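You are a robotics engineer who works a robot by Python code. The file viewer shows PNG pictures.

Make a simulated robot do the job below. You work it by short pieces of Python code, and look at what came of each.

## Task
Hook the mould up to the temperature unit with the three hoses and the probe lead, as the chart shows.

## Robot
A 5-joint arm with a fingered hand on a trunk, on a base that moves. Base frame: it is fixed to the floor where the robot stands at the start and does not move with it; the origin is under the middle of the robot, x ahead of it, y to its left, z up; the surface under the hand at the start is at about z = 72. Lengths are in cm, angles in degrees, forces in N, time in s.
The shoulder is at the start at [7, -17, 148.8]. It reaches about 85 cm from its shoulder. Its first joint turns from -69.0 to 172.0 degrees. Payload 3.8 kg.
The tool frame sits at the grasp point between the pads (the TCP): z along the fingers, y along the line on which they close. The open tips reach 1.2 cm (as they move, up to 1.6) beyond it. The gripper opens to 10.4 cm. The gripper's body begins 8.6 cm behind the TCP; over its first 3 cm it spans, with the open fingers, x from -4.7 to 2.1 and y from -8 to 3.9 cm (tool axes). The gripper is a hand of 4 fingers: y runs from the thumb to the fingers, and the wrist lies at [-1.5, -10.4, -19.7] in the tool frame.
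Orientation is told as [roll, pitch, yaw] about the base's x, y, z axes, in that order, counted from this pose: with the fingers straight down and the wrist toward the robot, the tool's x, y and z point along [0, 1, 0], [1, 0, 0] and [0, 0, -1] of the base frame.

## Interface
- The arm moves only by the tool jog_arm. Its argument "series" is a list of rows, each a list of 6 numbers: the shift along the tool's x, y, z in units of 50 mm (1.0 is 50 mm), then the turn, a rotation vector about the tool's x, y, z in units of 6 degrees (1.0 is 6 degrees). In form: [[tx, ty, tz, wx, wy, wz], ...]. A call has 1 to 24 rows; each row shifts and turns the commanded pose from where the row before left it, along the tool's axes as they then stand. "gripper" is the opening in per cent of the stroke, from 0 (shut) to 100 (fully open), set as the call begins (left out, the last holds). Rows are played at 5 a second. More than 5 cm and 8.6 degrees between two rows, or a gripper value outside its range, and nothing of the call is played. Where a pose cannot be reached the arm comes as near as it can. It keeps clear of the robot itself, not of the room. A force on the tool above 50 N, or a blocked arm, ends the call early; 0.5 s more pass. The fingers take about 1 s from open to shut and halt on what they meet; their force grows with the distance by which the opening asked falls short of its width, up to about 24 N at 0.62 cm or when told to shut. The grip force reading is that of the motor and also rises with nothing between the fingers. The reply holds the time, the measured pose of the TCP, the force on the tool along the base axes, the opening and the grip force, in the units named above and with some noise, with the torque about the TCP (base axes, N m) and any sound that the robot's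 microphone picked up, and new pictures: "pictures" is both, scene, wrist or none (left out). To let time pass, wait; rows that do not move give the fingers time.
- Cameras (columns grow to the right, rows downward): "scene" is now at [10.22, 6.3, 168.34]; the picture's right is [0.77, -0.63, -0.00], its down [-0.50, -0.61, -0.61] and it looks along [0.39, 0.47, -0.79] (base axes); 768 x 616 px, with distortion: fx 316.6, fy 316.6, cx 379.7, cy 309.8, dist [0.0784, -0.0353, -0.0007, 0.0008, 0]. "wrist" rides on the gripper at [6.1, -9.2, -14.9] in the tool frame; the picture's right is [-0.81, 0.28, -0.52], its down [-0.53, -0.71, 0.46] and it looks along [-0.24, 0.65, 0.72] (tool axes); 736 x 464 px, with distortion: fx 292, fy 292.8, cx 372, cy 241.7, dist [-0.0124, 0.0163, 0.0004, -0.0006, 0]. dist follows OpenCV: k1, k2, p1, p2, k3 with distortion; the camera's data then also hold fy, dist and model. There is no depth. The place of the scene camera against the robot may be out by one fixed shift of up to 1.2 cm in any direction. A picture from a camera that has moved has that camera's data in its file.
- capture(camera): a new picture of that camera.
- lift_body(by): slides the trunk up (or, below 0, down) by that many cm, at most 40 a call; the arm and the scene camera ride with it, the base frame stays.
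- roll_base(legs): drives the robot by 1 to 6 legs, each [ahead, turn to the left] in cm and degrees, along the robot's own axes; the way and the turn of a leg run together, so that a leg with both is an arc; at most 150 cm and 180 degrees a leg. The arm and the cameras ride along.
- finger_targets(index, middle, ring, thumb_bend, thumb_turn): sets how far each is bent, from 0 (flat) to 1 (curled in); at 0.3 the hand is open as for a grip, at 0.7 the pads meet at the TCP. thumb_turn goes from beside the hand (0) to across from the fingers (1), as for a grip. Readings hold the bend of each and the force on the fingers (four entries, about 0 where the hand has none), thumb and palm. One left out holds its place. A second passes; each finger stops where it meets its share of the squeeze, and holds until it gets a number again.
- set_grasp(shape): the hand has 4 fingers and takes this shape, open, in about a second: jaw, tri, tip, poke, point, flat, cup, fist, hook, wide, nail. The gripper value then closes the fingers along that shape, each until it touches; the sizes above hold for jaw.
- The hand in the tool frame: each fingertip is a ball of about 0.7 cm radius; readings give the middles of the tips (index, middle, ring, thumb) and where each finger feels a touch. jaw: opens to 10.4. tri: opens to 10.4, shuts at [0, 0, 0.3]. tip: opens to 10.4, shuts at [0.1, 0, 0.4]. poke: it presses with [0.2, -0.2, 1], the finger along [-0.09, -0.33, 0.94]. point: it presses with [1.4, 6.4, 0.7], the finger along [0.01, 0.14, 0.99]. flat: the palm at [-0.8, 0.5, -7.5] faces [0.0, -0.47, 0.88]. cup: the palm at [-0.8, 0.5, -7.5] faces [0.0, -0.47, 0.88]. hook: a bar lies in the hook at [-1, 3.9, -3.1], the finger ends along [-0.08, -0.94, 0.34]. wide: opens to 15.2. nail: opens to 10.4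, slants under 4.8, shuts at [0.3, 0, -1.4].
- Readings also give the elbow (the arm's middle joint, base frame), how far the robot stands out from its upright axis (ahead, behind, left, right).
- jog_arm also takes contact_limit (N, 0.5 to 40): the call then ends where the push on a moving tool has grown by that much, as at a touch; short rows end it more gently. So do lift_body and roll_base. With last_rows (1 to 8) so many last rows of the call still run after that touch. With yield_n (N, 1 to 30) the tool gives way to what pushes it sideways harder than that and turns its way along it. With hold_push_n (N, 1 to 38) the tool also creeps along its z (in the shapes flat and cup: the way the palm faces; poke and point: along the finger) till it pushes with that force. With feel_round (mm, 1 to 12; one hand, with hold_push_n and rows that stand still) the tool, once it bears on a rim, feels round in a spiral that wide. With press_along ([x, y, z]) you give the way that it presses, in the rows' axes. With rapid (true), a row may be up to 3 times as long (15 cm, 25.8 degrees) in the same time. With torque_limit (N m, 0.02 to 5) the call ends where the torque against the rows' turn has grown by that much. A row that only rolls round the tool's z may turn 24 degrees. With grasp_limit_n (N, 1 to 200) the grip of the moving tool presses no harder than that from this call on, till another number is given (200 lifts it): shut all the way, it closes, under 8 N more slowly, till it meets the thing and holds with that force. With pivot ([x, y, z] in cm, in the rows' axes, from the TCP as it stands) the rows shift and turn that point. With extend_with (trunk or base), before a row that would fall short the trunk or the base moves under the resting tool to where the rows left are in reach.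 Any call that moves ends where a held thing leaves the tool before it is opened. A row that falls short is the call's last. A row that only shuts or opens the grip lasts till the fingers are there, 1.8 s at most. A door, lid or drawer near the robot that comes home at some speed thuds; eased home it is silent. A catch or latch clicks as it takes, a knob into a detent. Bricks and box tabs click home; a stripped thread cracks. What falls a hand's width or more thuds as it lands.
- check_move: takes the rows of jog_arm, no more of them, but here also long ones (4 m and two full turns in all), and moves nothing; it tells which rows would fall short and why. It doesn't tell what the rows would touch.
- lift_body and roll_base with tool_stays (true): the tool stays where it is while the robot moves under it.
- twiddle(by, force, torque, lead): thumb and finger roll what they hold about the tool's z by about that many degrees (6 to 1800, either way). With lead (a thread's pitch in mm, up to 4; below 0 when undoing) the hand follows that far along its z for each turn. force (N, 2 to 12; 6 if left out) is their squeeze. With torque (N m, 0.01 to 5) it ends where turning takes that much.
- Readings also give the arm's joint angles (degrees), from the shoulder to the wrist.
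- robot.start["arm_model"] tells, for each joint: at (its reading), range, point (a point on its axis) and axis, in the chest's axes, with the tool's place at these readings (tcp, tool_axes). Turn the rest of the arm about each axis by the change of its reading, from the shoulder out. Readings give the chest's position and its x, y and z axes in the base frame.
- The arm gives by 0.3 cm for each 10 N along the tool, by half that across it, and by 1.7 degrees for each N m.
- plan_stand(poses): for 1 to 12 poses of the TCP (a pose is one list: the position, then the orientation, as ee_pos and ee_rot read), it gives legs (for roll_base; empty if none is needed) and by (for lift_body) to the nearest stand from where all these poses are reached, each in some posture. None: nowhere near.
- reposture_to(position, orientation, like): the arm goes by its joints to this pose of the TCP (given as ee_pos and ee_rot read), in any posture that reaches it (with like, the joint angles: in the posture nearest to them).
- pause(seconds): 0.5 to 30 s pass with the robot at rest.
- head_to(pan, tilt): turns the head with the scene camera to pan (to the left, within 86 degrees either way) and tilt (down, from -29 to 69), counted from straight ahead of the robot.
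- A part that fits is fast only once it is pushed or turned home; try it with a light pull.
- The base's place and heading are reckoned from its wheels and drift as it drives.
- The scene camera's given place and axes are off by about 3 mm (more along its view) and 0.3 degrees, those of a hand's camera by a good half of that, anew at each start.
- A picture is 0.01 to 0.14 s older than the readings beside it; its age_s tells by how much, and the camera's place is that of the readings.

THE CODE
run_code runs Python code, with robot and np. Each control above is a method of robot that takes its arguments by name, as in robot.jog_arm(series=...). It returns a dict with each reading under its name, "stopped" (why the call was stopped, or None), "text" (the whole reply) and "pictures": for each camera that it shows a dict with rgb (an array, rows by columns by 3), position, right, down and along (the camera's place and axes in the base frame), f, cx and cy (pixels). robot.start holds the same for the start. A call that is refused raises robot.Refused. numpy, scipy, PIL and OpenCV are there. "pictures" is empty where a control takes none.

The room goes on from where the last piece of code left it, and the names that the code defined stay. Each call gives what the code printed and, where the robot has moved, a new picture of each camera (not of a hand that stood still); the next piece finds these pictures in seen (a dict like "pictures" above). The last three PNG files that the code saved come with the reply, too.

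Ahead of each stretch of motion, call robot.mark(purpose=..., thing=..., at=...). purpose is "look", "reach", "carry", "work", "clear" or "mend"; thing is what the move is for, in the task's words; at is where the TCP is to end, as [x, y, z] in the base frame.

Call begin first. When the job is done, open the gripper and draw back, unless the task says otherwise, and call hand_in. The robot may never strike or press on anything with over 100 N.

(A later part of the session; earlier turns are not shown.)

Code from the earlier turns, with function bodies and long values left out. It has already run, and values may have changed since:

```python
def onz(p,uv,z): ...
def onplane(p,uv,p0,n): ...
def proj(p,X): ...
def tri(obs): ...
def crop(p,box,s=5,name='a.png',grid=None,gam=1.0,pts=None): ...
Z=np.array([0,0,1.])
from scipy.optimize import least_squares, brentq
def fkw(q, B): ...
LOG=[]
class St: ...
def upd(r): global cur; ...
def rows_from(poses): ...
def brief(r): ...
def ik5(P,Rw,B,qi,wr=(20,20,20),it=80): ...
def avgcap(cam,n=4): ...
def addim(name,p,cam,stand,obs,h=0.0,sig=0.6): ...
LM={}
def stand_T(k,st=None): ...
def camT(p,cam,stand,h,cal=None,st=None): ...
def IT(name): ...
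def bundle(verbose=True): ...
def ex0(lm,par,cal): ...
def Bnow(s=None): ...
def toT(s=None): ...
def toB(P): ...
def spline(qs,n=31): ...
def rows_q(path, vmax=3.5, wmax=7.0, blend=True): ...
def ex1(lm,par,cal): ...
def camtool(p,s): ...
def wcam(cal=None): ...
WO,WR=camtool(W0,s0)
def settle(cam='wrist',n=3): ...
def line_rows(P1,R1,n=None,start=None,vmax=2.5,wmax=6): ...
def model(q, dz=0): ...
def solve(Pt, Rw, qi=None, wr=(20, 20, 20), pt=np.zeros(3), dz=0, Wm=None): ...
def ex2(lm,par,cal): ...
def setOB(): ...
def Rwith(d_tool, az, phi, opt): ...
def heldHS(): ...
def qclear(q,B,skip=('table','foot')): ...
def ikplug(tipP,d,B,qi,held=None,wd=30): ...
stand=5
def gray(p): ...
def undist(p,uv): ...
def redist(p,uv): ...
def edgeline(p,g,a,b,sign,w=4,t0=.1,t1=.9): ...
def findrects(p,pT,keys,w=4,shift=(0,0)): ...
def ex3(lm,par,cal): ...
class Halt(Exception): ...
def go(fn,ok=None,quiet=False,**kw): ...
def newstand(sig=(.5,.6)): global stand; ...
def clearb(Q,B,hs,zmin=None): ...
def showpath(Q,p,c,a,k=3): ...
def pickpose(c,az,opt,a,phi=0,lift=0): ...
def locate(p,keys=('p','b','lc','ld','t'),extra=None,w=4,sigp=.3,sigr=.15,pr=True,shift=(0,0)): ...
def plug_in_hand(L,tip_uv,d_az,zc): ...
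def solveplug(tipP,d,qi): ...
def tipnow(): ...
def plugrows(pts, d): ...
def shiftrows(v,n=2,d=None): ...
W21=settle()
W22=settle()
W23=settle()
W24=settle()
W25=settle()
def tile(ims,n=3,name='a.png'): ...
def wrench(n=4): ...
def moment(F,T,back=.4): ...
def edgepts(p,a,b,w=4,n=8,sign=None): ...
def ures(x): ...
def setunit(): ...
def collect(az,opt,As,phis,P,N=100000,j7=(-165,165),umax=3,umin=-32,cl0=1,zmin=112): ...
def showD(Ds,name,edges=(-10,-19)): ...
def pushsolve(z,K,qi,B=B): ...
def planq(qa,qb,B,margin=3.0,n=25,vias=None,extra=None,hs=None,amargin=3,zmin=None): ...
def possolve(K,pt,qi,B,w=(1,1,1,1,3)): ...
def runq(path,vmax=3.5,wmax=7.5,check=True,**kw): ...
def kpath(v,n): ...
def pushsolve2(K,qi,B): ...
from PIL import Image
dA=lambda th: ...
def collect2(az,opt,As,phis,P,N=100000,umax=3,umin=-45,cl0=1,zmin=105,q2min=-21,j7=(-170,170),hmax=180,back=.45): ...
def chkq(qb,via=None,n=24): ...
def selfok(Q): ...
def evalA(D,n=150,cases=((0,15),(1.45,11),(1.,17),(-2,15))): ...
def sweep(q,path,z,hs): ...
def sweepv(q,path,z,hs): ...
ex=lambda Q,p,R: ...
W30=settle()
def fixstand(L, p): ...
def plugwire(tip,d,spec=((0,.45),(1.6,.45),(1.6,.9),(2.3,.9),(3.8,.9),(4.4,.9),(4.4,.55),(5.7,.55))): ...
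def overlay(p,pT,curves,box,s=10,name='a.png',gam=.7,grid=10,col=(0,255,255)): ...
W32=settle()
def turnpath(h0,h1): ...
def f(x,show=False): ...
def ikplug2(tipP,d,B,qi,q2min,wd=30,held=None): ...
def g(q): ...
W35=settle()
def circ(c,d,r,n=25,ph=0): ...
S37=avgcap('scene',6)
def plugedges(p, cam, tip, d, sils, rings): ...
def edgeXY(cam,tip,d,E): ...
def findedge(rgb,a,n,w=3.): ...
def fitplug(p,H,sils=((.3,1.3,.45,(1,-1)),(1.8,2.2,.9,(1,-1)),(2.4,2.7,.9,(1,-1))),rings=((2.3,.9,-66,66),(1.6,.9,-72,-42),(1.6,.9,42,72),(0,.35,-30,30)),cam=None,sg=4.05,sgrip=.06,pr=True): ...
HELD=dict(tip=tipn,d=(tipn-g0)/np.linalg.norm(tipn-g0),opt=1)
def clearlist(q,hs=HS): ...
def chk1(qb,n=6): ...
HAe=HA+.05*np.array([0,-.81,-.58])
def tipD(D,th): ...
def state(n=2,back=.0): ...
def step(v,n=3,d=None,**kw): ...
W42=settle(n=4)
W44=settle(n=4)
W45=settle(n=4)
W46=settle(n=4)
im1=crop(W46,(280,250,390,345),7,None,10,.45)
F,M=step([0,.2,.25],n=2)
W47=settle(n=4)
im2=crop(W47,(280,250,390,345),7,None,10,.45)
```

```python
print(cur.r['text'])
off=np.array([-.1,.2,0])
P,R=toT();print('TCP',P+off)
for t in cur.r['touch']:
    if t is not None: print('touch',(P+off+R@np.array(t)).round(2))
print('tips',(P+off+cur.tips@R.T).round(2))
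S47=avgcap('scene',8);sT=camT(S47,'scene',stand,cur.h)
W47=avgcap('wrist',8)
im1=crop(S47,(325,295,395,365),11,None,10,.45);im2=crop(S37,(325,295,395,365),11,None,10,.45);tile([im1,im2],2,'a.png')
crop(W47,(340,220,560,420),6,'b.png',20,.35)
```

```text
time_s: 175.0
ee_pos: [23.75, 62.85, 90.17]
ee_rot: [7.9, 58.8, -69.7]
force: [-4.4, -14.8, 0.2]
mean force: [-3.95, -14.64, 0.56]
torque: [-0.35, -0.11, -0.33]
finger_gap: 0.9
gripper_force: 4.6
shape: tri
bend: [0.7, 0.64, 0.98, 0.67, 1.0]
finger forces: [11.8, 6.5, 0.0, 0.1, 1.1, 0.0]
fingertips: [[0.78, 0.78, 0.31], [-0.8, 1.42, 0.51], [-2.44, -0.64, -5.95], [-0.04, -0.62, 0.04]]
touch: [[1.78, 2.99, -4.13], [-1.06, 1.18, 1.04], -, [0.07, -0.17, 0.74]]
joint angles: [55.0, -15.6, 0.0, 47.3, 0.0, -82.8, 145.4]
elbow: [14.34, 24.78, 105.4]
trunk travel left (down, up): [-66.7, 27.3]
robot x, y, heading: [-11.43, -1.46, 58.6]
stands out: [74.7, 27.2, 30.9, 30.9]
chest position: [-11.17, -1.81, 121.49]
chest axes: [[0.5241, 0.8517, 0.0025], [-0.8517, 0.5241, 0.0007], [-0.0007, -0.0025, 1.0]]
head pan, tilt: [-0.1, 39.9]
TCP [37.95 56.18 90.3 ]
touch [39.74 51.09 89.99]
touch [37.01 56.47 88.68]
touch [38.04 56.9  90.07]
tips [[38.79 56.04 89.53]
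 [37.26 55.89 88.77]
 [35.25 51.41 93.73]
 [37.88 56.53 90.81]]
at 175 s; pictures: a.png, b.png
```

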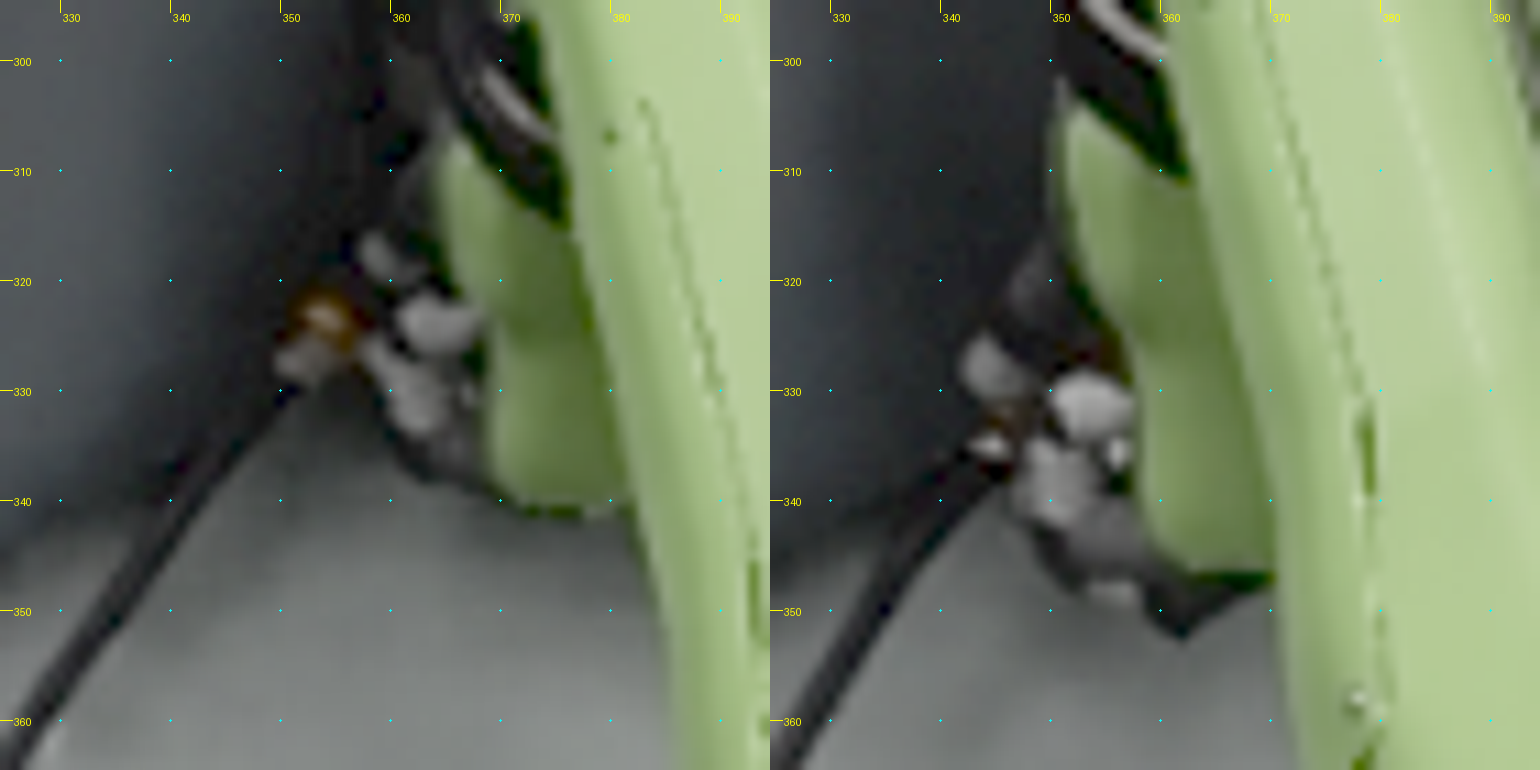

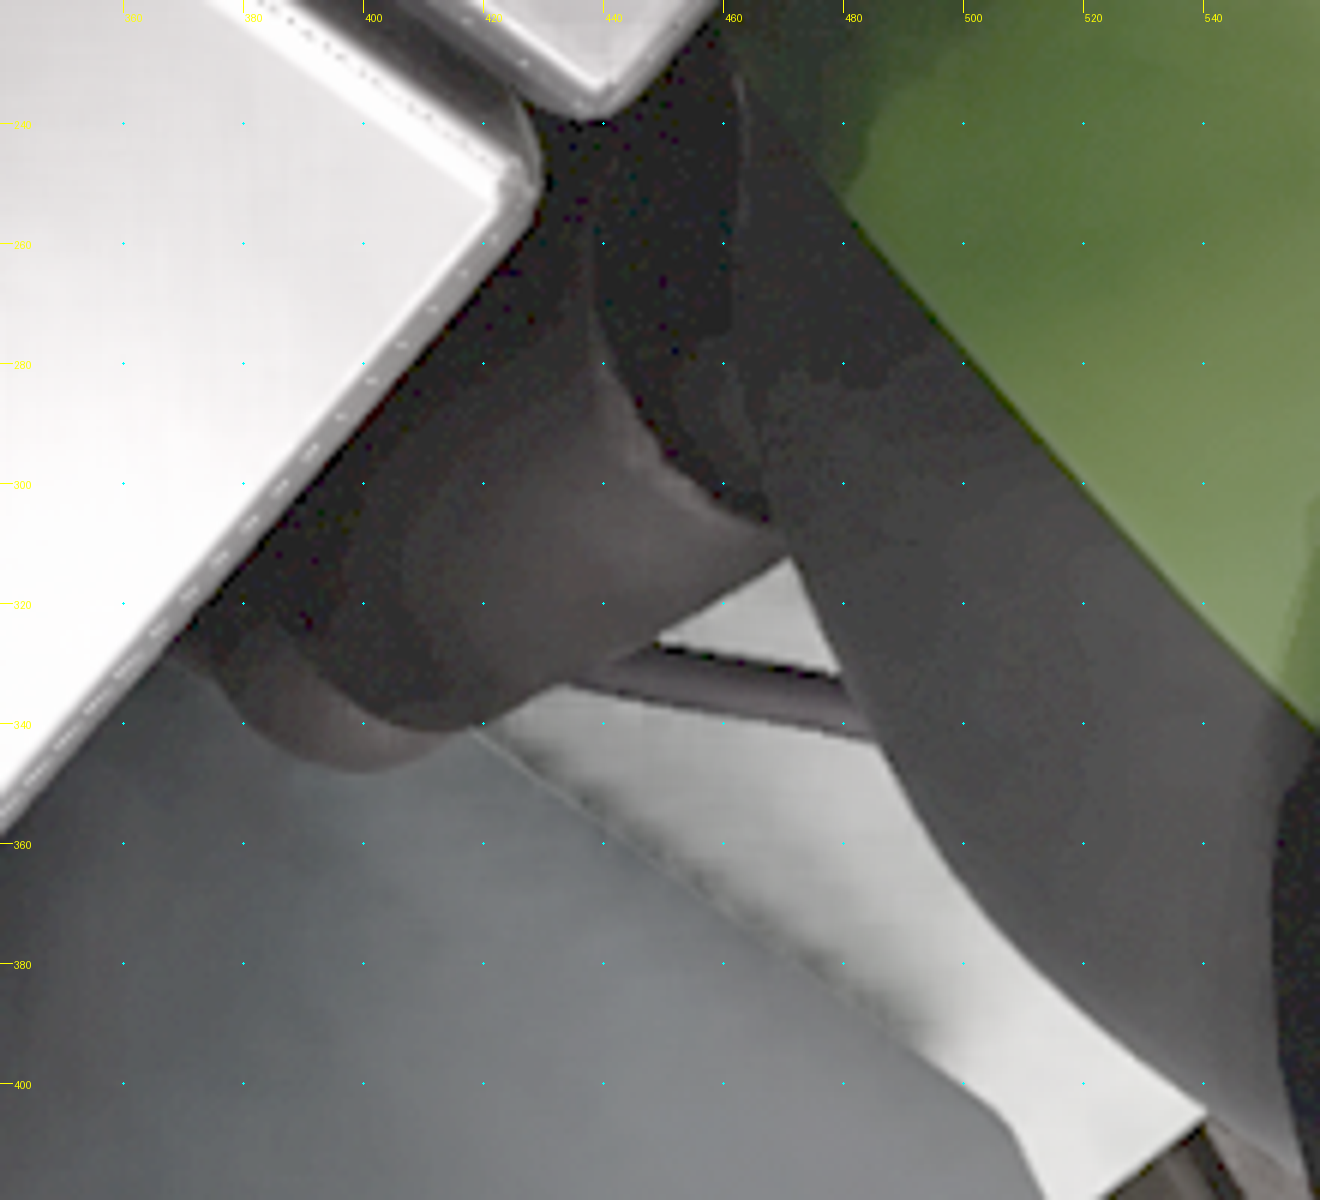

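```python
Rs8,t8=stand_T(8);last=None
for s_ in LOG:
    r=s_.r
    if 20<r['time_s']<108:
        P_=Rs8@np.array(r['ee_pos'])+t8
        if abs(P_[1]-39.7)<2 and P_[0]>33:
            F_=Rs8@np.array(r.get('mean force',r['force']));T_=Rs8@np.array(r['torque'])
            print(r['time_s'],P_.round(2),F_.round(1),T_.round(2),r['gripper_force'],np.array(r['fingertips'])[[0,1,3]][:,:2].ravel().round(1),np.array(r['finger forces'])[[0,1,4]])
```

```text
42.4 [35.12 39.68 90.26] [-0.4 -0.1  0.2] [-0.02 -0.01  0.02] 8.1 [ 0.8  1.3 -0.8  1.4  0.  -1.4] [4.2 3.5 7.4]
44.3 [37.03 39.64 89.87] [-0.2 -0.1  0.5] [0.   0.02 0.04] 8.5 [ 0.9  1.2 -0.9  1.3  0.  -1.5] [4.1 3.5 7.9]
46.6 [38.29 39.63 90.16] [-12.3  -0.5   6.8] [ 0.02  0.11 -0.06] 24.0 [ 0.8  0.9 -0.9  1.3 -0.8 -1.3] [10.7 12.7 23.4]
48.1 [38.16 39.69 90.25] [-2.6  0.9  4.3] [-0.02 -0.    0.07] 8.2 [ 0.9  1.1 -0.9  1.4 -0.1 -1.4] [4.4 4.6 8.7]
51.4 [36.55 39.48 89.71] [ 0.4 -0.1  0.2] [ 0.   -0.04 -0.02] 0.1 [ 0.7  2.1 -0.9  2.1 -0.  -2.2] [0. 0. 0.]
52.1 [36.2  39.65 89.77] [-1.2 -0.2 -0.2] [ 0.05 -0.    0.  ] 0.0 [ 0.7  2.1 -0.9  2.1 -0.  -2.2] [0.  0.1 0. ]
53.8 [36.22 39.64 89.78] [-0.1  0.   0.2] [ 0.01 -0.04 -0.03] 10.8 [ 0.9  1.4 -0.9  1.1  0.1 -1.3] [ 6.1  5.  10.8]
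55.4 [36.41 39.65 89.76] [-13.5  -2.    1.4] [ 0.    0.   -0.11] 18.1 [ 0.9  1.4 -0.8  1.1 -0.  -1.3] [10.2 12.4 17.7]
57.0 [36.67 39.77 89.77] [-21.3  -2.6   3.3] [ 0.03  0.09 -0.2 ] 24.3 [ 1.   1.3 -1.   1.1 -0.4 -1.2] [14.  18.5 23.7]
58.8 [36.86 39.57 89.93] [-29.2  -3.1   2.7] [ 0.07  0.17 -0.26] 23.5 [ 1.   1.3 -1.2  1.2 -0.5 -1.1] [12.8 23.6 24. ]
60.3 [36.53 39.73 89.93] [-4.7 -0.5  2.6] [ 0.02 -0.   -0.05] 19.9 [ 0.8  1.4 -0.9  1.1 -0.2 -1.2] [ 9.6 13.8 18.3]
61.8 [36.31 39.66 89.92] [4.8 0.2 1.2] [ 0.   -0.02 -0.08] 19.8 [ 0.9  1.4 -0.7  1.1 -0.1 -1.2] [ 9.9 10.2 18.1]
63.3 [35.56 39.55 89.74] [-0.1 -0.2  0.5] [-0.03  0.02  0.  ] 17.0 [ 1.   1.3 -0.9  1.2 -0.1 -1.3] [ 8.5  7.4 15.7]
64.6 [35.78 39.57 89.83] [-1.1 -1.2  0.1] [ 0.   -0.08 -0.02] 16.9 [ 0.9  1.3 -1.2  1.  -0.2 -1.3] [11.   8.4 19.7]
65.6 [35.66 39.5  89.85] [-4.1 -1.8  0.3] [ 0.02  0.01 -0.1 ] 23.6 [ 0.9  1.2 -0.6  1.  -0.1 -1.3] [12.9 22.1 25.2]
66.5 [35.68 39.55 89.84] [-6.7 -3.2 -0.1] [-0.    0.04 -0.11] 24.5 [ 0.9  1.2 -0.6  1.1 -0.1 -1.3] [13.2 22.9 24.9]
67.4 [35.82 39.57 89.67] [-8.9 -3.3 -0.3] [ 0.03  0.07 -0.11] 23.9 [ 0.9  1.2 -0.6  1.1 -0.1 -1.3] [13.4 23.3 25.4]
68.3 [35.85 39.55 89.68] [-11.1  -3.3   0.3] [ 0.    0.06 -0.11] 23.3 [ 0.9  1.2 -0.6  1.  -0.1 -1.3] [13.3 24.3 25.5]
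69.7 [35.84 39.66 89.7 ] [-1.5 -1.6  0.5] [ 0.05  0.02 -0.01] 14.1 [ 0.9  1.2 -0.9  1.  -0.1 -1.3] [ 9.2 11.  16.1]
70.6 [35.87 39.64 89.68] [-4.3 -1.4  0.3] [ 0.04  0.02 -0.05] 14.0 [ 1.   1.2 -0.9  1.  -0.1 -1.3] [ 9.1 11.9 16.4]
71.5 [35.94 39.67 89.67] [-6.8 -1.2  0.3] [ 0.05  0.03 -0.07] 13.9 [ 1.   1.2 -0.9  1.  -0.2 -1.2] [ 9.  13.  16.6]
72.4 [35.98 39.65 89.68] [-10.   -1.9   0.3] [ 0.03  0.05 -0.05] 14.5 [ 0.9  1.2 -0.8  1.  -0.2 -1.4] [ 8.4 13.4 15.2]
73.3 [36.17 39.59 89.7 ] [-11.5  -1.1   0.7] [-0.01  0.07 -0.08] 13.5 [ 0.9  1.2 -0.8  1.  -0.2 -1.4] [ 8.  13.6 15.9]
74.3 [36.25 39.54 89.9 ] [-13.2  -1.3   0.9] [-0.03  0.08 -0.05] 13.9 [ 1.   1.1 -0.8  1.  -0.2 -1.4] [ 8.1 14.2 16.6]
75.3 [36.44 39.6  89.91] [-15.3  -0.5   1.2] [ 0.01  0.07 -0.05] 14.3 [ 0.9  1.2 -0.8  1.  -0.2 -1.4] [ 8.2 14.3 17.2]
76.2 [36.48 39.55 89.9 ] [-18.1  -0.8   1.9] [ 0.03  0.09 -0.14] 13.8 [ 0.9  1.2 -0.8  1.  -0.3 -1.4] [ 7.9 16.5 16.5]
78.2 [36.48 39.54 89.9 ] [-17.5  -1.    1.5] [ 0.03  0.08 -0.12] 14.1 [ 0.9  1.2 -0.8  1.  -0.3 -1.4] [ 7.7 16.3 16.6]
78.8 [36.52 39.45 90.01] [-18.4  -1.8   0.1] [ 0.    0.13 -0.14] 13.6 [ 0.9  1.2 -0.8  1.  -0.4 -1.4] [ 7.3 17.7 15.7]
80.3 [36.52 39.46 90.01] [-17.   -2.   -0.2] [-0.01  0.13 -0.09] 13.9 [ 0.9  1.2 -0.8  1.  -0.4 -1.4] [ 7.5 17.7 15.5]
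80.6 [36.52 39.46 90.01] [-18.3  -2.5   0.4] [-0.    0.11 -0.15] 14.2 [ 0.9  1.2 -0.8  1.  -0.4 -1.4] [ 7.5 17.8 15.5]
82.1 [36.53 39.45 90.01] [-17.1  -2.2   0.4] [ 0.01  0.11 -0.14] 13.5 [ 0.9  1.2 -0.8  1.  -0.4 -1.4] [ 7.4 17.8 15.7]
82.6 [36.55 39.54 90.2 ] [-14.7  -1.6  -0.8] [-0.01  0.13 -0.12] 13.9 [ 0.9  1.2 -0.8  1.  -0.3 -1.4] [ 7.3 17.8 14.6]
84.1 [36.56 39.54 90.24] [-15.6  -2.8  -0.8] [-0.    0.12 -0.14] 14.0 [ 0.9  1.2 -0.8  1.  -0.3 -1.4] [ 7.2 17.7 14.7]
84.6 [36.66 39.6  90.26] [-16.4  -2.3  -0.8] [-0.06  0.11 -0.1 ] 13.8 [ 0.9  1.2 -0.8  1.  -0.3 -1.4] [ 7.3 18.2 14.2]
85.6 [36.67 39.6  90.26] [-17.   -2.7  -1. ] [-0.03  0.12 -0.14] 13.7 [ 0.9  1.2 -0.8  1.  -0.3 -1.4] [ 7.1 18.4 14.4]
86.1 [36.7  39.54 90.28] [-19.4  -2.7   0.2] [-0.04  0.12 -0.17] 14.0 [ 0.9  1.2 -0.8  1.  -0.4 -1.4] [ 7.  18.9 14.6]
87.1 [36.71 39.55 90.29] [-19.9  -3.1  -0. ] [-0.05  0.15 -0.15] 13.5 [ 0.9  1.2 -0.8  1.  -0.4 -1.4] [ 7.1 19.  14.5]
87.5 [36.78 39.69 90.4 ] [-21.1  -3.4  -1.7] [-0.07  0.15 -0.14] 14.0 [ 0.9  1.2 -0.9  1.  -0.4 -1.3] [ 7.1 19.3 14. ]
88.5 [36.79 39.69 90.4 ] [-21.3  -2.5  -1.2] [-0.03  0.15 -0.14] 13.6 [ 0.9  1.2 -0.9  1.  -0.4 -1.3] [ 7.1 19.5 13.9]
89.0 [37.12 39.65 90.41] [-18.1  -3.5  -2.6] [-0.04  0.16 -0.17] 14.1 [ 0.9  1.2 -0.9  1.1 -0.4 -1.3] [ 7.8 17.9 13.2]
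90.0 [37.14 39.66 90.41] [-19.   -4.2  -2. ] [-0.02  0.15 -0.2 ] 14.2 [ 0.9  1.2 -0.9  1.1 -0.4 -1.3] [ 8.  18.4 13.2]
90.4 [37.16 39.66 90.42] [-21.3  -5.6  -2.4] [-0.06  0.15 -0.2 ] 13.7 [ 0.9  1.2 -0.9  1.1 -0.4 -1.3] [ 8.2 19.8 13.1]
91.4 [37.16 39.67 90.42] [-21.5  -5.4  -2.2] [-0.    0.11 -0.17] 13.8 [ 0.9  1.2 -0.9  1.1 -0.4 -1.3] [ 8.3 19.8 13.2]
91.9 [37.18 39.68 90.37] [-24.5  -4.   -2. ] [-0.05  0.18 -0.22] 13.8 [ 0.9  1.2 -0.9  1.1 -0.4 -1.3] [ 8.3 20.7 13.5]
92.9 [37.19 39.68 90.38] [-24.8  -4.3  -1.4] [-0.04  0.12 -0.2 ] 14.0 [ 0.9  1.2 -0.9  1.1 -0.4 -1.3] [ 8.3 20.8 13.5]
94.5 [36.93 39.63 90.29] [ 2.2 -1.   1.4] [-0.03 -0.02 -0.05] 14.1 [ 1.1  1.  -0.8  0.9 -0.2 -1.3] [ 9.4  9.1 14. ]
95.5 [36.83 39.62 90.23] [ 7.6 -0.4  0.4] [-0.02 -0.09 -0.06] 13.8 [ 1.1  1.  -0.8  0.9 -0.1 -1.3] [ 9.3  7.8 13.8]
98.2 [36.97 39.61 90.18] [ 0.5 -0.1  0.6] [ 0.01  0.01 -0.01] 0.1 [ 0.8  2.4 -0.8  2.3  0.  -2.4] [0. 0. 0.]
at 175 s; pictures: none, as the robot has not moved
```

```python
print(sT['position'])
for nm,uv in (('brass',(354.3+.8,323.5+.5)),('ferrule',(351.3+.8,327.6+.5))):
    for v in (56.8,57.1,57.4): print(nm,v,onplane(sT,uv,np.array([0,v,0]),np.array([0,1.,0])).round(2))
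tp=HAe+[.35,.04,0]
overlay(S47,sT,plugwire(tp,dA(12))+[circ(P+off+R@t,sT['along'],.6) for t in cur.tips[[0,1,3]]],(335,305,380,345),24,'a.png',gam=.45)
im=tile([crop(w_,(300,200,480,370),4,None,20,.7) for w_ in (W21,W22,W23,W24,W25)],3,'b.png')
```

```text
[ -0.78  11.64 142.55]
brass 56.8 [36.72 56.8  89.29]
brass 57.1 [36.97 57.1  88.94]
brass 57.4 [37.22 57.4  88.58]
ferrule 56.8 [35.67 56.8  88.6 ]
ferrule 57.1 [35.91 57.1  88.24]
ferrule 57.4 [36.15 57.4  87.88]
at 175 s; pictures: a.png
```

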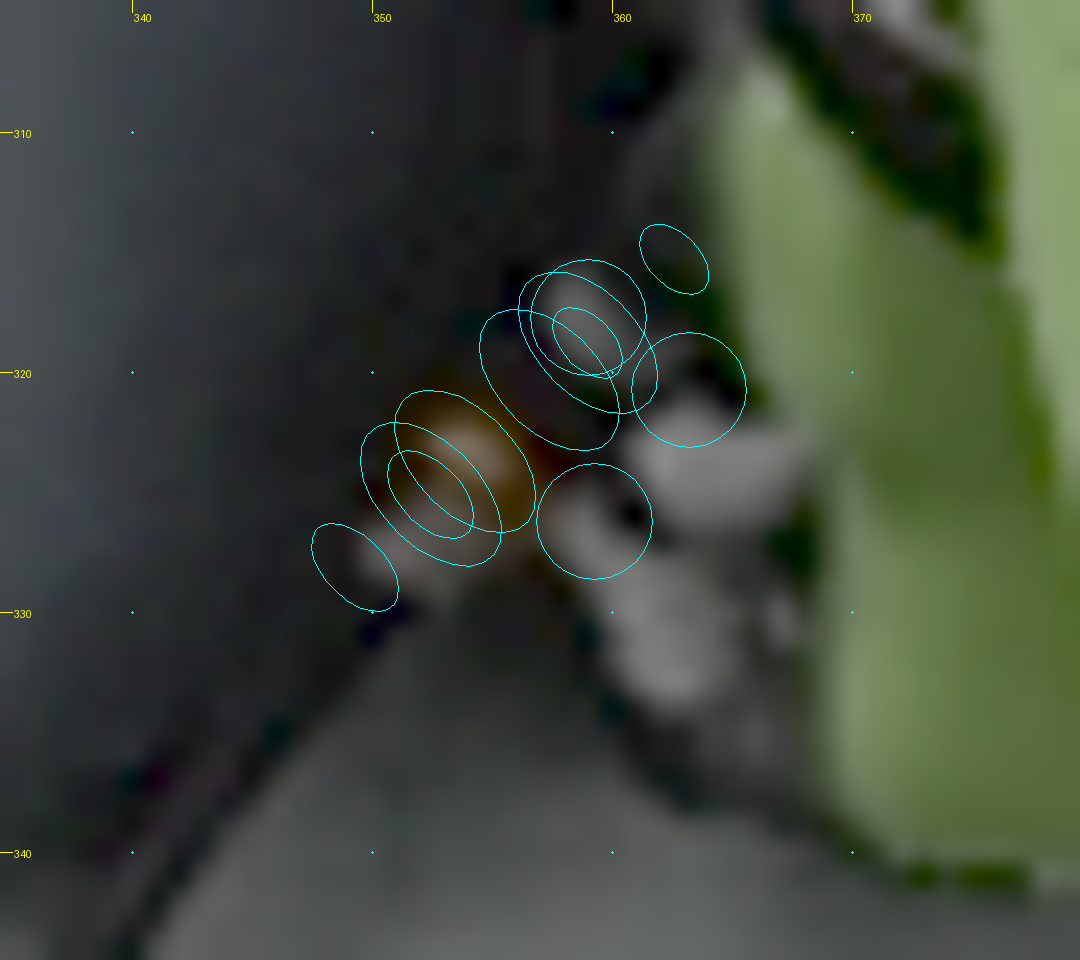

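```python
P,R=toT();print(P,cur.q)
def solveP(Pt,qi,q2min=None,w=None):
    B=Bnow();p0,R0=fkw(cur.q,B)[:2];dP=toT()[0]-p0;w=np.ones(5) if w is None else np.array(w)
    def f(q): return np.r_[20*(fkw(q,B)[0]+dP-Pt),.3*w*(q-qi),0 if q2min is None else 5*max(0,q2min(q[0])-q[1])]
    return least_squares(f,qi).x
q2m=lambda q1:-16.3-(q1-44)*.27
qa=solveP(P+[-.45,-1.1,0],cur.q,q2m);qb=solveP(P+[-3,-1.5,.1],np.array([48,-17.5,58,-87,145.]),q2m)
for q in (qa,qb):
    p_,R_=model(q);print(q.round(1),p_.round(2),'cam',(p_+R_@WO).round(1),clearlist(q))
Q=spline([cur.q,qa,qb],13);rows,_=rows_q(Q,1.0,4);print(len(rows),robot.check_move(series=rows)['text'][:80])
```

```text
[38.05 55.98 90.3 ] [ 55.  -15.6  47.3 -82.8 145.4]
[ 55.3 -15.4  48.1 -87.3 145.2] [37.61 54.88 90.3 ] cam [ 43.1  47.6 106.5] {'unit': (1.52, 30), 'mould': (1.16, 40), 'nutB': (0.19, 5), 'probe': (1.38, 35)}
[ 48.6 -17.3  59.7 -90.1 144.9] [35.05 54.48 90.4 ] cam [ 40.8  46.3 106.1] {'unit': (2.14, 30)}
5 every row is in reach
fingertips at the last pose, as now bent (base frame): [[2
at 175 s; pictures: scene, wrist
```

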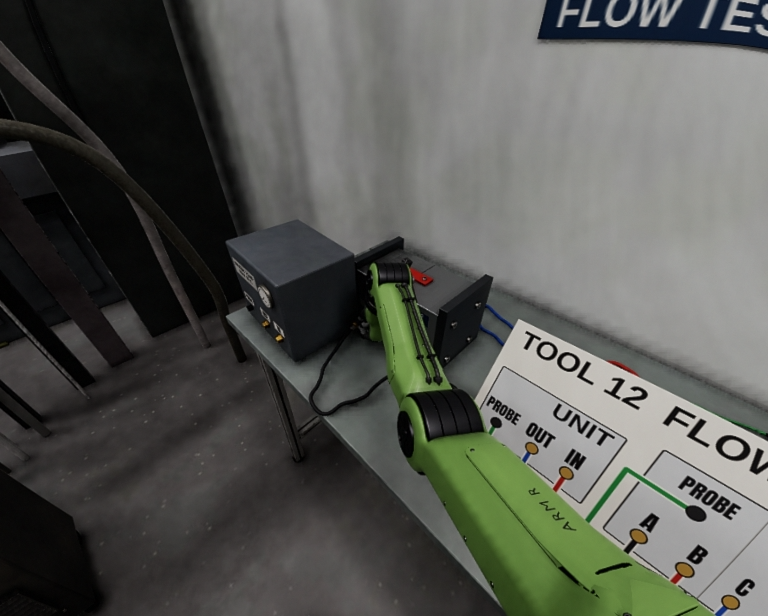

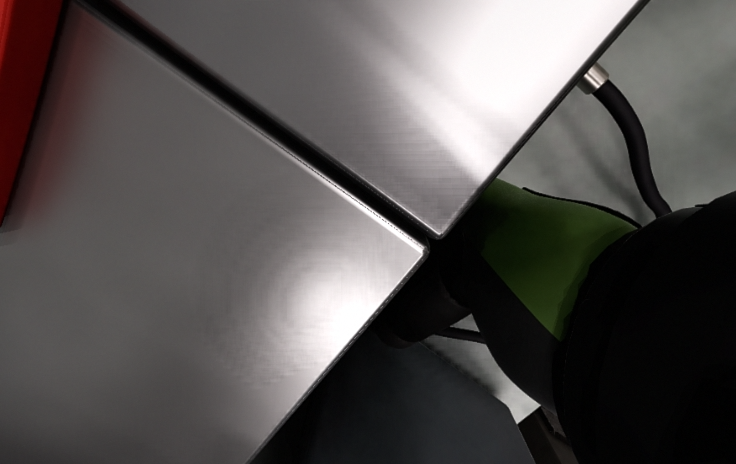

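```python
qa=solveP(P+[-.7,-1.3,0],cur.q,q2m);qb=solveP(P+[-3.9,-1.9,.1],np.array([48,-17.5,58,-87,145.]),q2m)
robot.mark(purpose='clear',thing='black hose plug at port A',at=toB(P+[-3.7,-1.7,.1]).round(1).tolist())
Q=spline([cur.q,qa,qb],13);HELD1=HELD;HELD=None
runq(Q,1.0,4,gripper=18)
W48=settle(n=6);print(toT()[0])
crop(W48,(220,220,380,350),9,'a.png',10,.45)
```

```text
rows 6
stopped None; time_s 176.6; ee_pos [20.2, 60.76, 90.17]; ee_rot [1.0, 58.2, -73.1]; force [1.3, 0.2, -0.2]; torque [0.0, 0.01, 0.02]
finger_gap 1.84; gripper_force 0.0; finger forces [0.0, 0.0, 0.1, 0.0, 0.0, 0.1]
fingertips [[0.92, 1.66, 0.37], [-0.79, 1.63, 0.39], [-2.51, -0.65, -5.48], [0.0, -1.85, 0.35]]
joint angles [49.2, -18.0, 0.0, 59.3, 0.0, -92.1, 144.4]; chest position [-11.17, -1.51, 121.6]; 
  >> joints allow a turn about the tool's z of: [0.0, 0.0]
q err [ 0.2  -0.33 -0.38  0.95 -0.06]
[34.09 54.79 90.35]
at 177 s; pictures: scene, wrist, a.png
```

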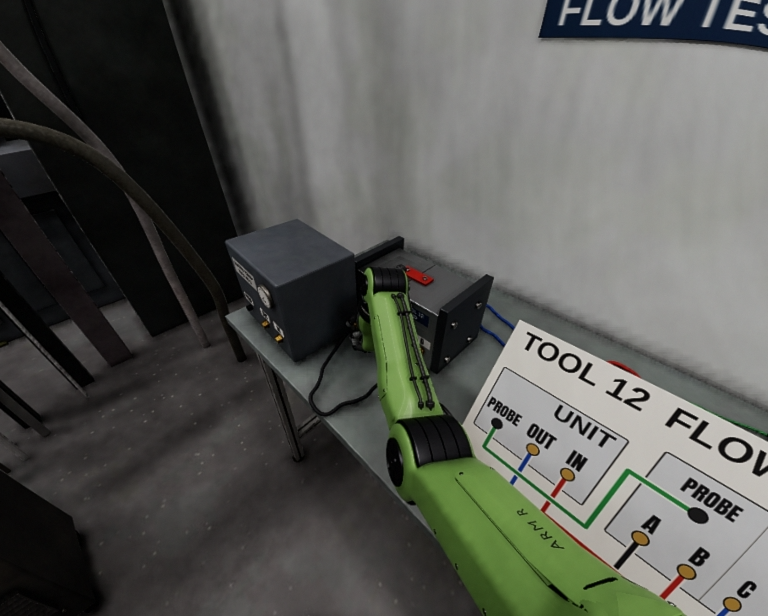

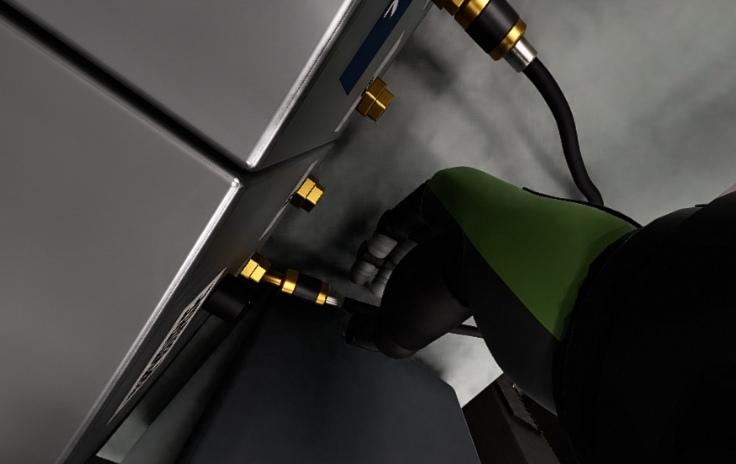

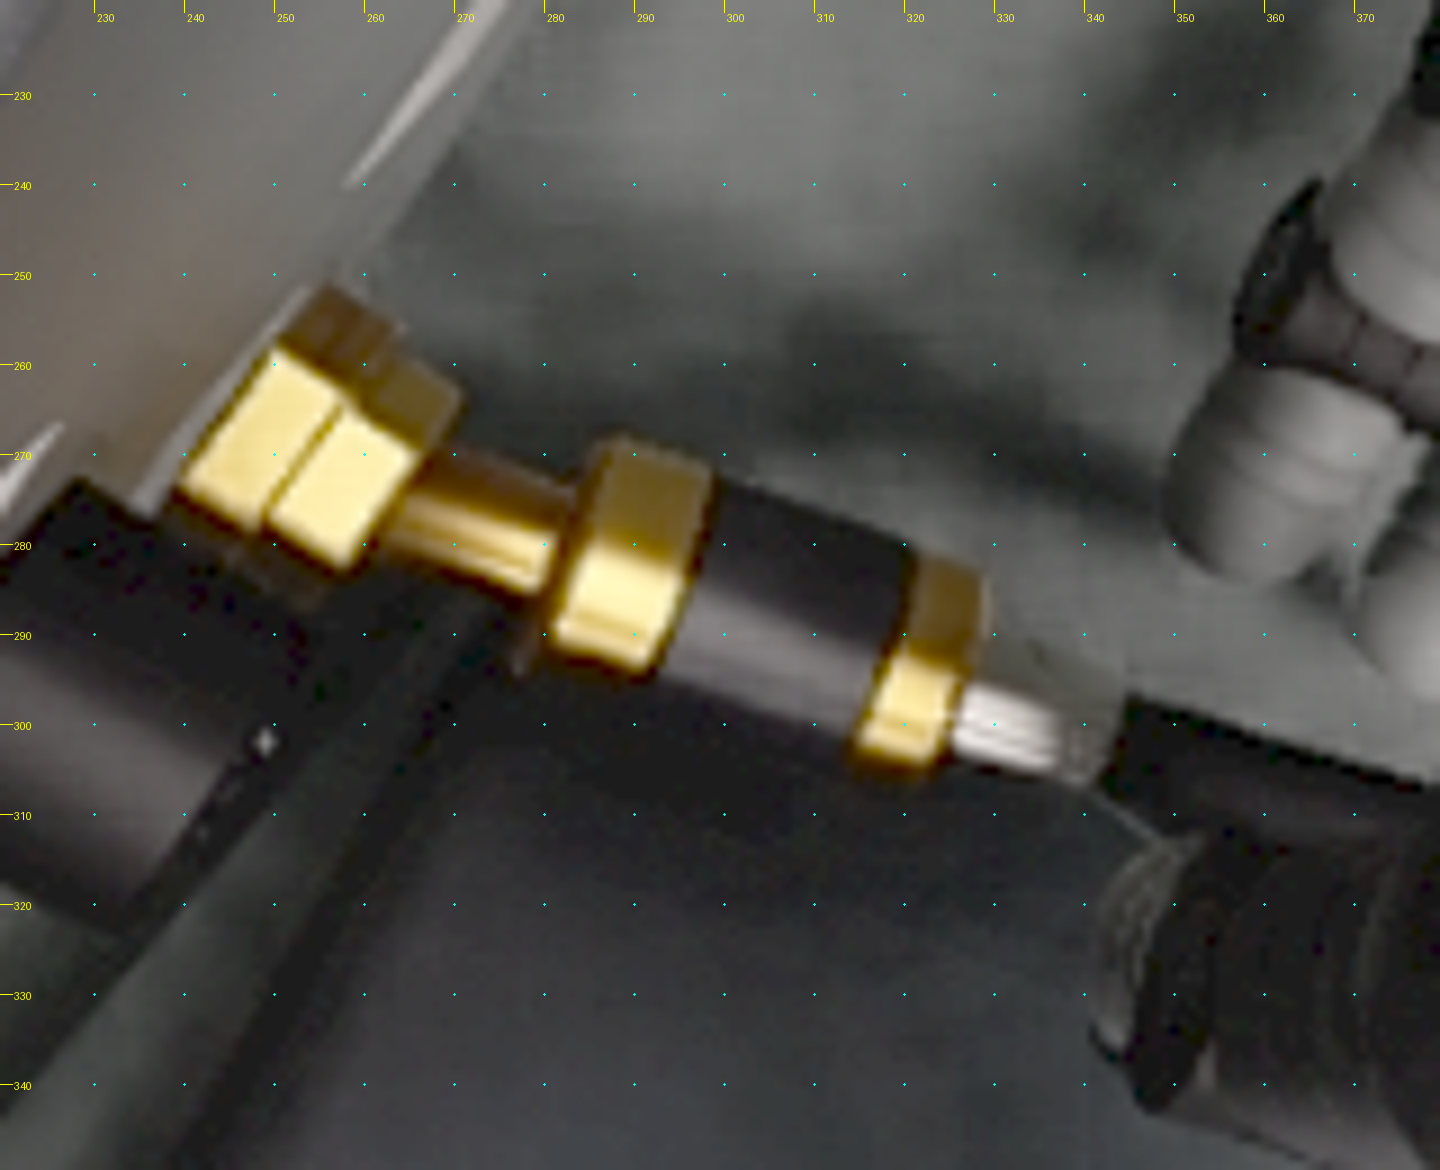

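```python
S48=avgcap('scene',8)
im1=crop(S47,(335,305,380,345),16,None,10,.45);im2=crop(S48,(335,305,380,345),16,None,10,.45);tile([im1,im2],2,'a.png')
im1=crop(W48,(330,60,420,140),8,None,10,.6);im2=crop(W48,(270,160,360,240),8,None,10,.6);tile([im1,im2],2,'b.png')
```

```text
at 177 s; pictures: a.png, b.png
```

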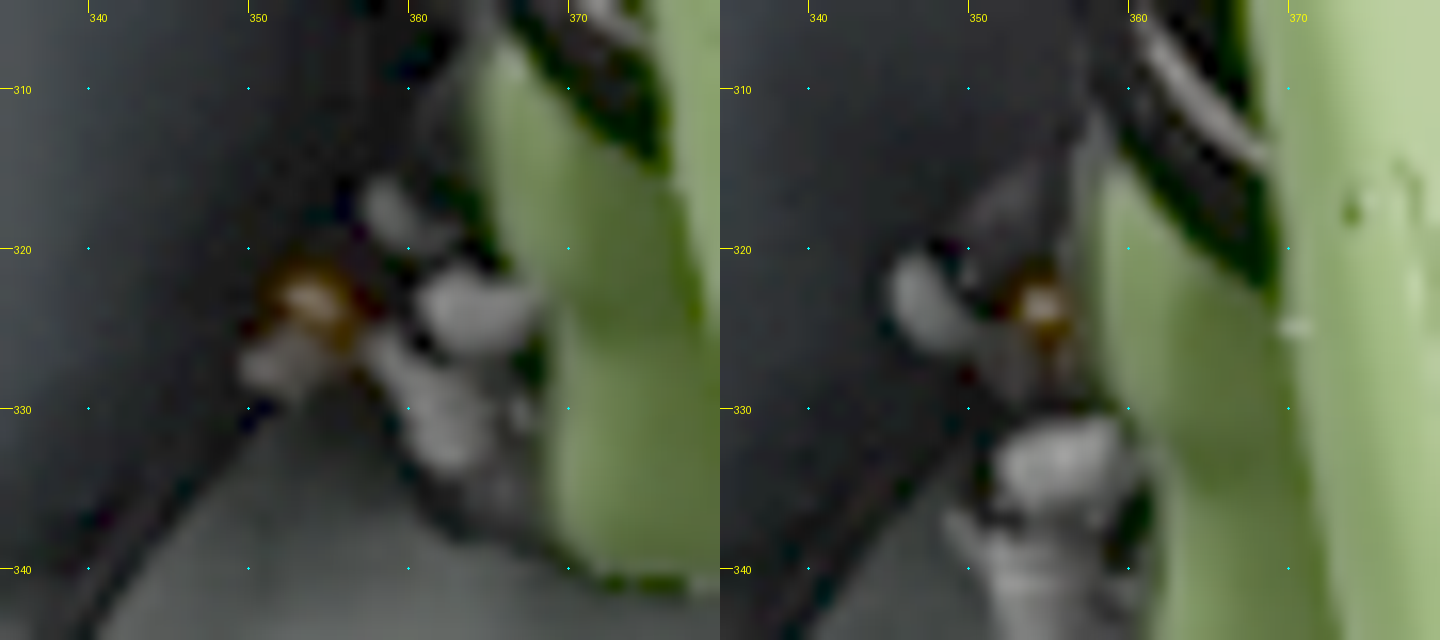

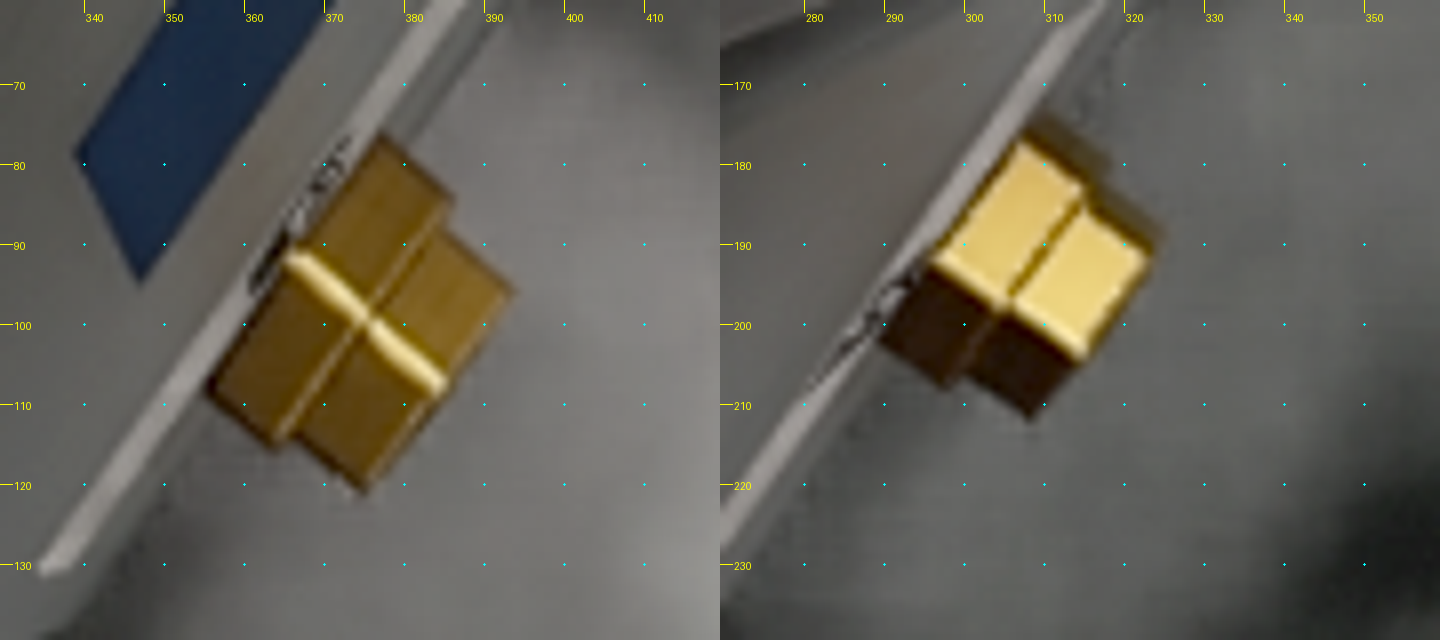

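```python
L48=locate(W48,keys=(),extra={'HA':(262.4,275),'HB':(316.8,200),'HC':(384.5,108.6),'tTL':(338.3,79),'tBL':(347,95.3),'pBR':(226.5,266.5)},sigp=.2,sigr=.15)
print({k:(proj(L48,[LM[k]])-v).round(1) for k,v in L48['obs'].items()})
sT=camT(S48,'scene',stand,cur.h)
print(tri([(L48,(321,292.8)),(sT,(354.5+.8,324+.5))]))
for z in (89.5,89.1,88.7,88.3):
    rr=onz(L48,(325,294),z);ff=onz(L48,(281.7,281),89.5+(z-89.5)*.35);dd=(ff-rr)/np.linalg.norm(ff-rr)
    print(z,rr.round(2),ff.round(2),'len %.2f'%np.linalg.norm(ff-rr),'az %.1f pitch %.1f'%(np.degrees(np.arctan2(dd[1],dd[0])),np.degrees(np.arcsin(dd[2]))),'tip',(ff+1.6*dd).round(2),'left edge',(ff+.9*np.array([-dd[1],dd[0],0])).round(2))
dd=dA(12)*np.cos(np.radians(6))+Z*np.sin(np.radians(6));ff=onz(L48,(281.7,281),89.36)
Hw=fitplug(W48,dict(tip=ff+1.6*dd,d=dd,opt=1),sils=((.6,1.4,.45,(1,-1)),(1.8,2.2,.9,(1,-1)),(2.4,4.3,.9,(1,-1))),rings=((2.33,.9,-60,60),(3.8,.9,-60,60),(4.4,.9,-78,-45)),cam=L48,sg=.2)
print(np.degrees([np.arctan2(Hw['d'][1],Hw['d'][0]),np.arcsin(Hw['d'][2])]))
overlay(W48,L48,plugwire(Hw['tip'],Hw['d']),(235,245,355,320),12,'a.png',gam=.45)
```

```text
locate 6 shift [-0.    0.08 -0.17  0.39  0.26  0.34] rms 0.29 TCP [33.97 54.94 90.26]
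{'HA': array([0.2, 0.2]), 'HB': array([ 0.8, -0.2]), 'HC': array([-0.3,  0.1]), 'tTL': array([ 0.1, -0.1]), 'tBL': array([-0.2,  0.1]), 'pBR': array([-0.1, -0. ])}
(array([36.29, 56.32, 89.78]), [array([ 0.5, -1.3]), array([-0.3, -0.2])])
89.5 [35.94 56.5  89.5 ] [38.64 57.36 89.5 ] len 2.84 az 17.7 pitch 0.0 tip [40.17 57.85 89.5 ] left edge [38.37 58.22 89.5 ]
89.1 [35.84 56.74 89.1 ] [38.63 57.45 89.36] len 2.89 az 14.4 pitch 5.2 tip [40.17 57.85 89.5 ] left edge [38.41 58.32 89.36]
88.7 [35.73 56.97 88.7 ] [38.62 57.54 89.22] len 2.98 az 11.2 pitch 10.0 tip [40.16 57.85 89.5 ] left edge [38.44 58.41 89.22]
88.3 [35.63 57.2  88.3 ] [38.6  57.63 89.08] len 3.10 az 8.2 pitch 14.6 tip [40.14 57.85 89.48] left edge [38.48 58.49 89.08]
axial -0.13 side -0.08 depth 0.02 yaw -1.7 pitch(away) -4.0 +-1.5 [-0.13  0.02  0.01] rms 0.57 tip [40.08 57.69 89.47] d [0.98 0.14 0.15]
[8.39 8.47]
at 177 s; pictures: a.png
```

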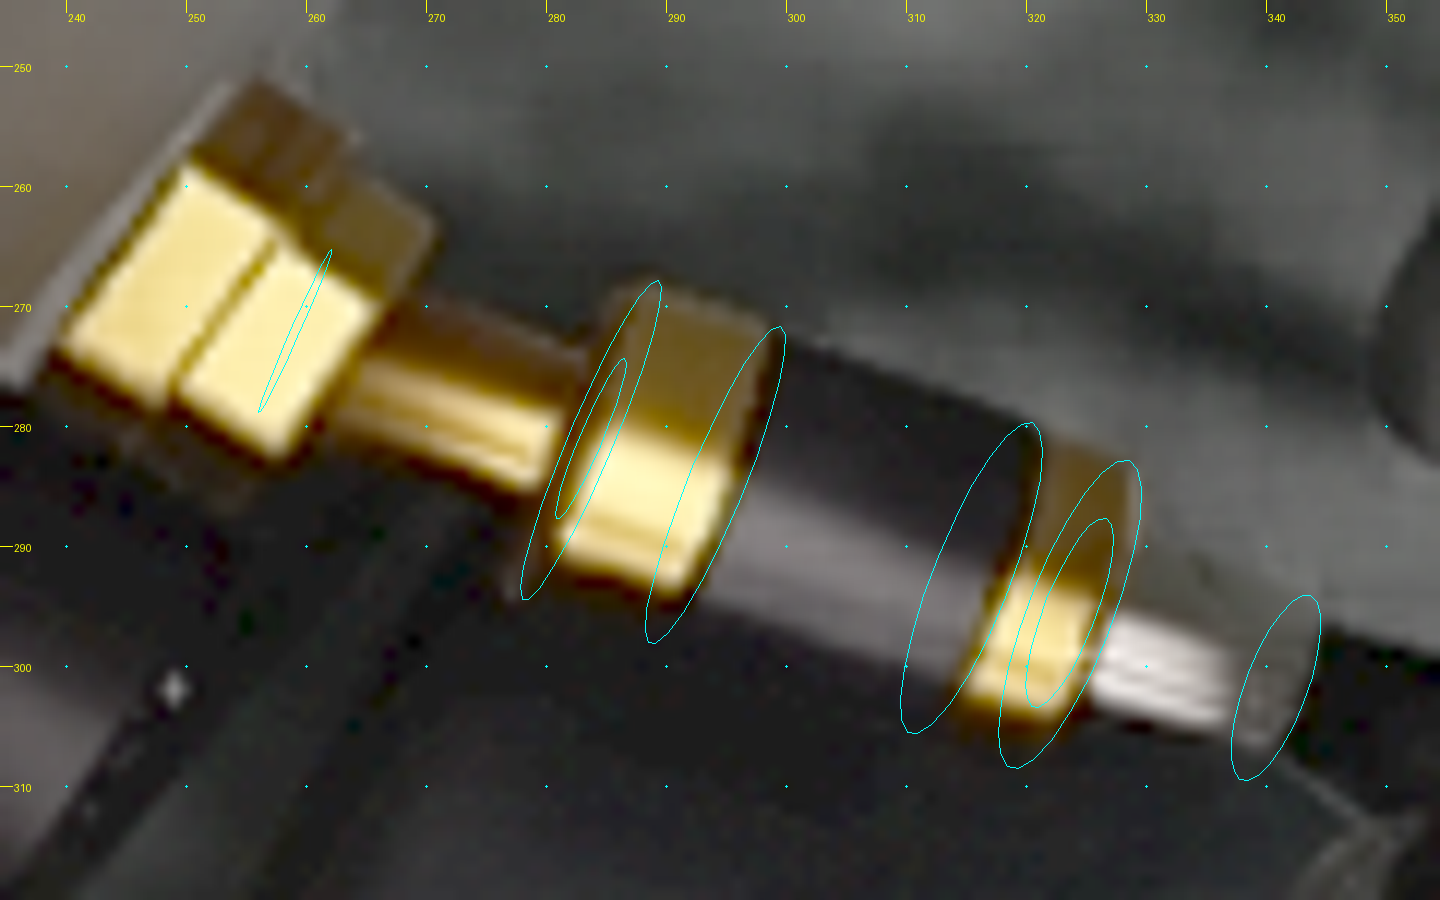

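```python
for k in ('tabBL','tabBR','tabFL','cBL','cBR','cTL','cTR','uBFR','uTFR','uTFL','uTBR','uTBL','mBFR','mTFR','mTBR'): print(k,LM[k].round(1))
ims=[crop(W30,(0,40,340,180),4,None,20,.35),crop(W32,(0,230,340,440),4,None,20,.35)]
Image.fromarray(np.vstack([np.array(i) for i in ims])).save('a.png')
crop(W35,(0,330,200,464),7,'b.png',20,.4)
crop(S48,(215,210,365,370),8,'c.png',20,.55)
```

```text
tabBL [80.1 87.8 85.1]
tabBR [ 80.3 -33.5  85. ]
tabFL [16.4 87.9 85.1]
cBL [23.5 21.6 85.9]
cBR [ 23.1 -19.8  87.1]
cTL [ 38.6  21.7 111.5]
cTR [ 38.1 -20.  112.3]
uBFR [20.1 59.8 85.7]
uTFR [ 20.1  59.7 107.5]
uTFL [ 21.4  83.2 107.5]
uTBR [ 38.5  58.6 107.5]
uTBL [ 39.9  81.9 107.5]
mBFR [41.1 34.8 85.2]
mTFR [ 41.   34.8 103.6]
mTBR [ 57.7  34.8 103.6]
at 177 s; pictures: a.png, b.png, c.png
```

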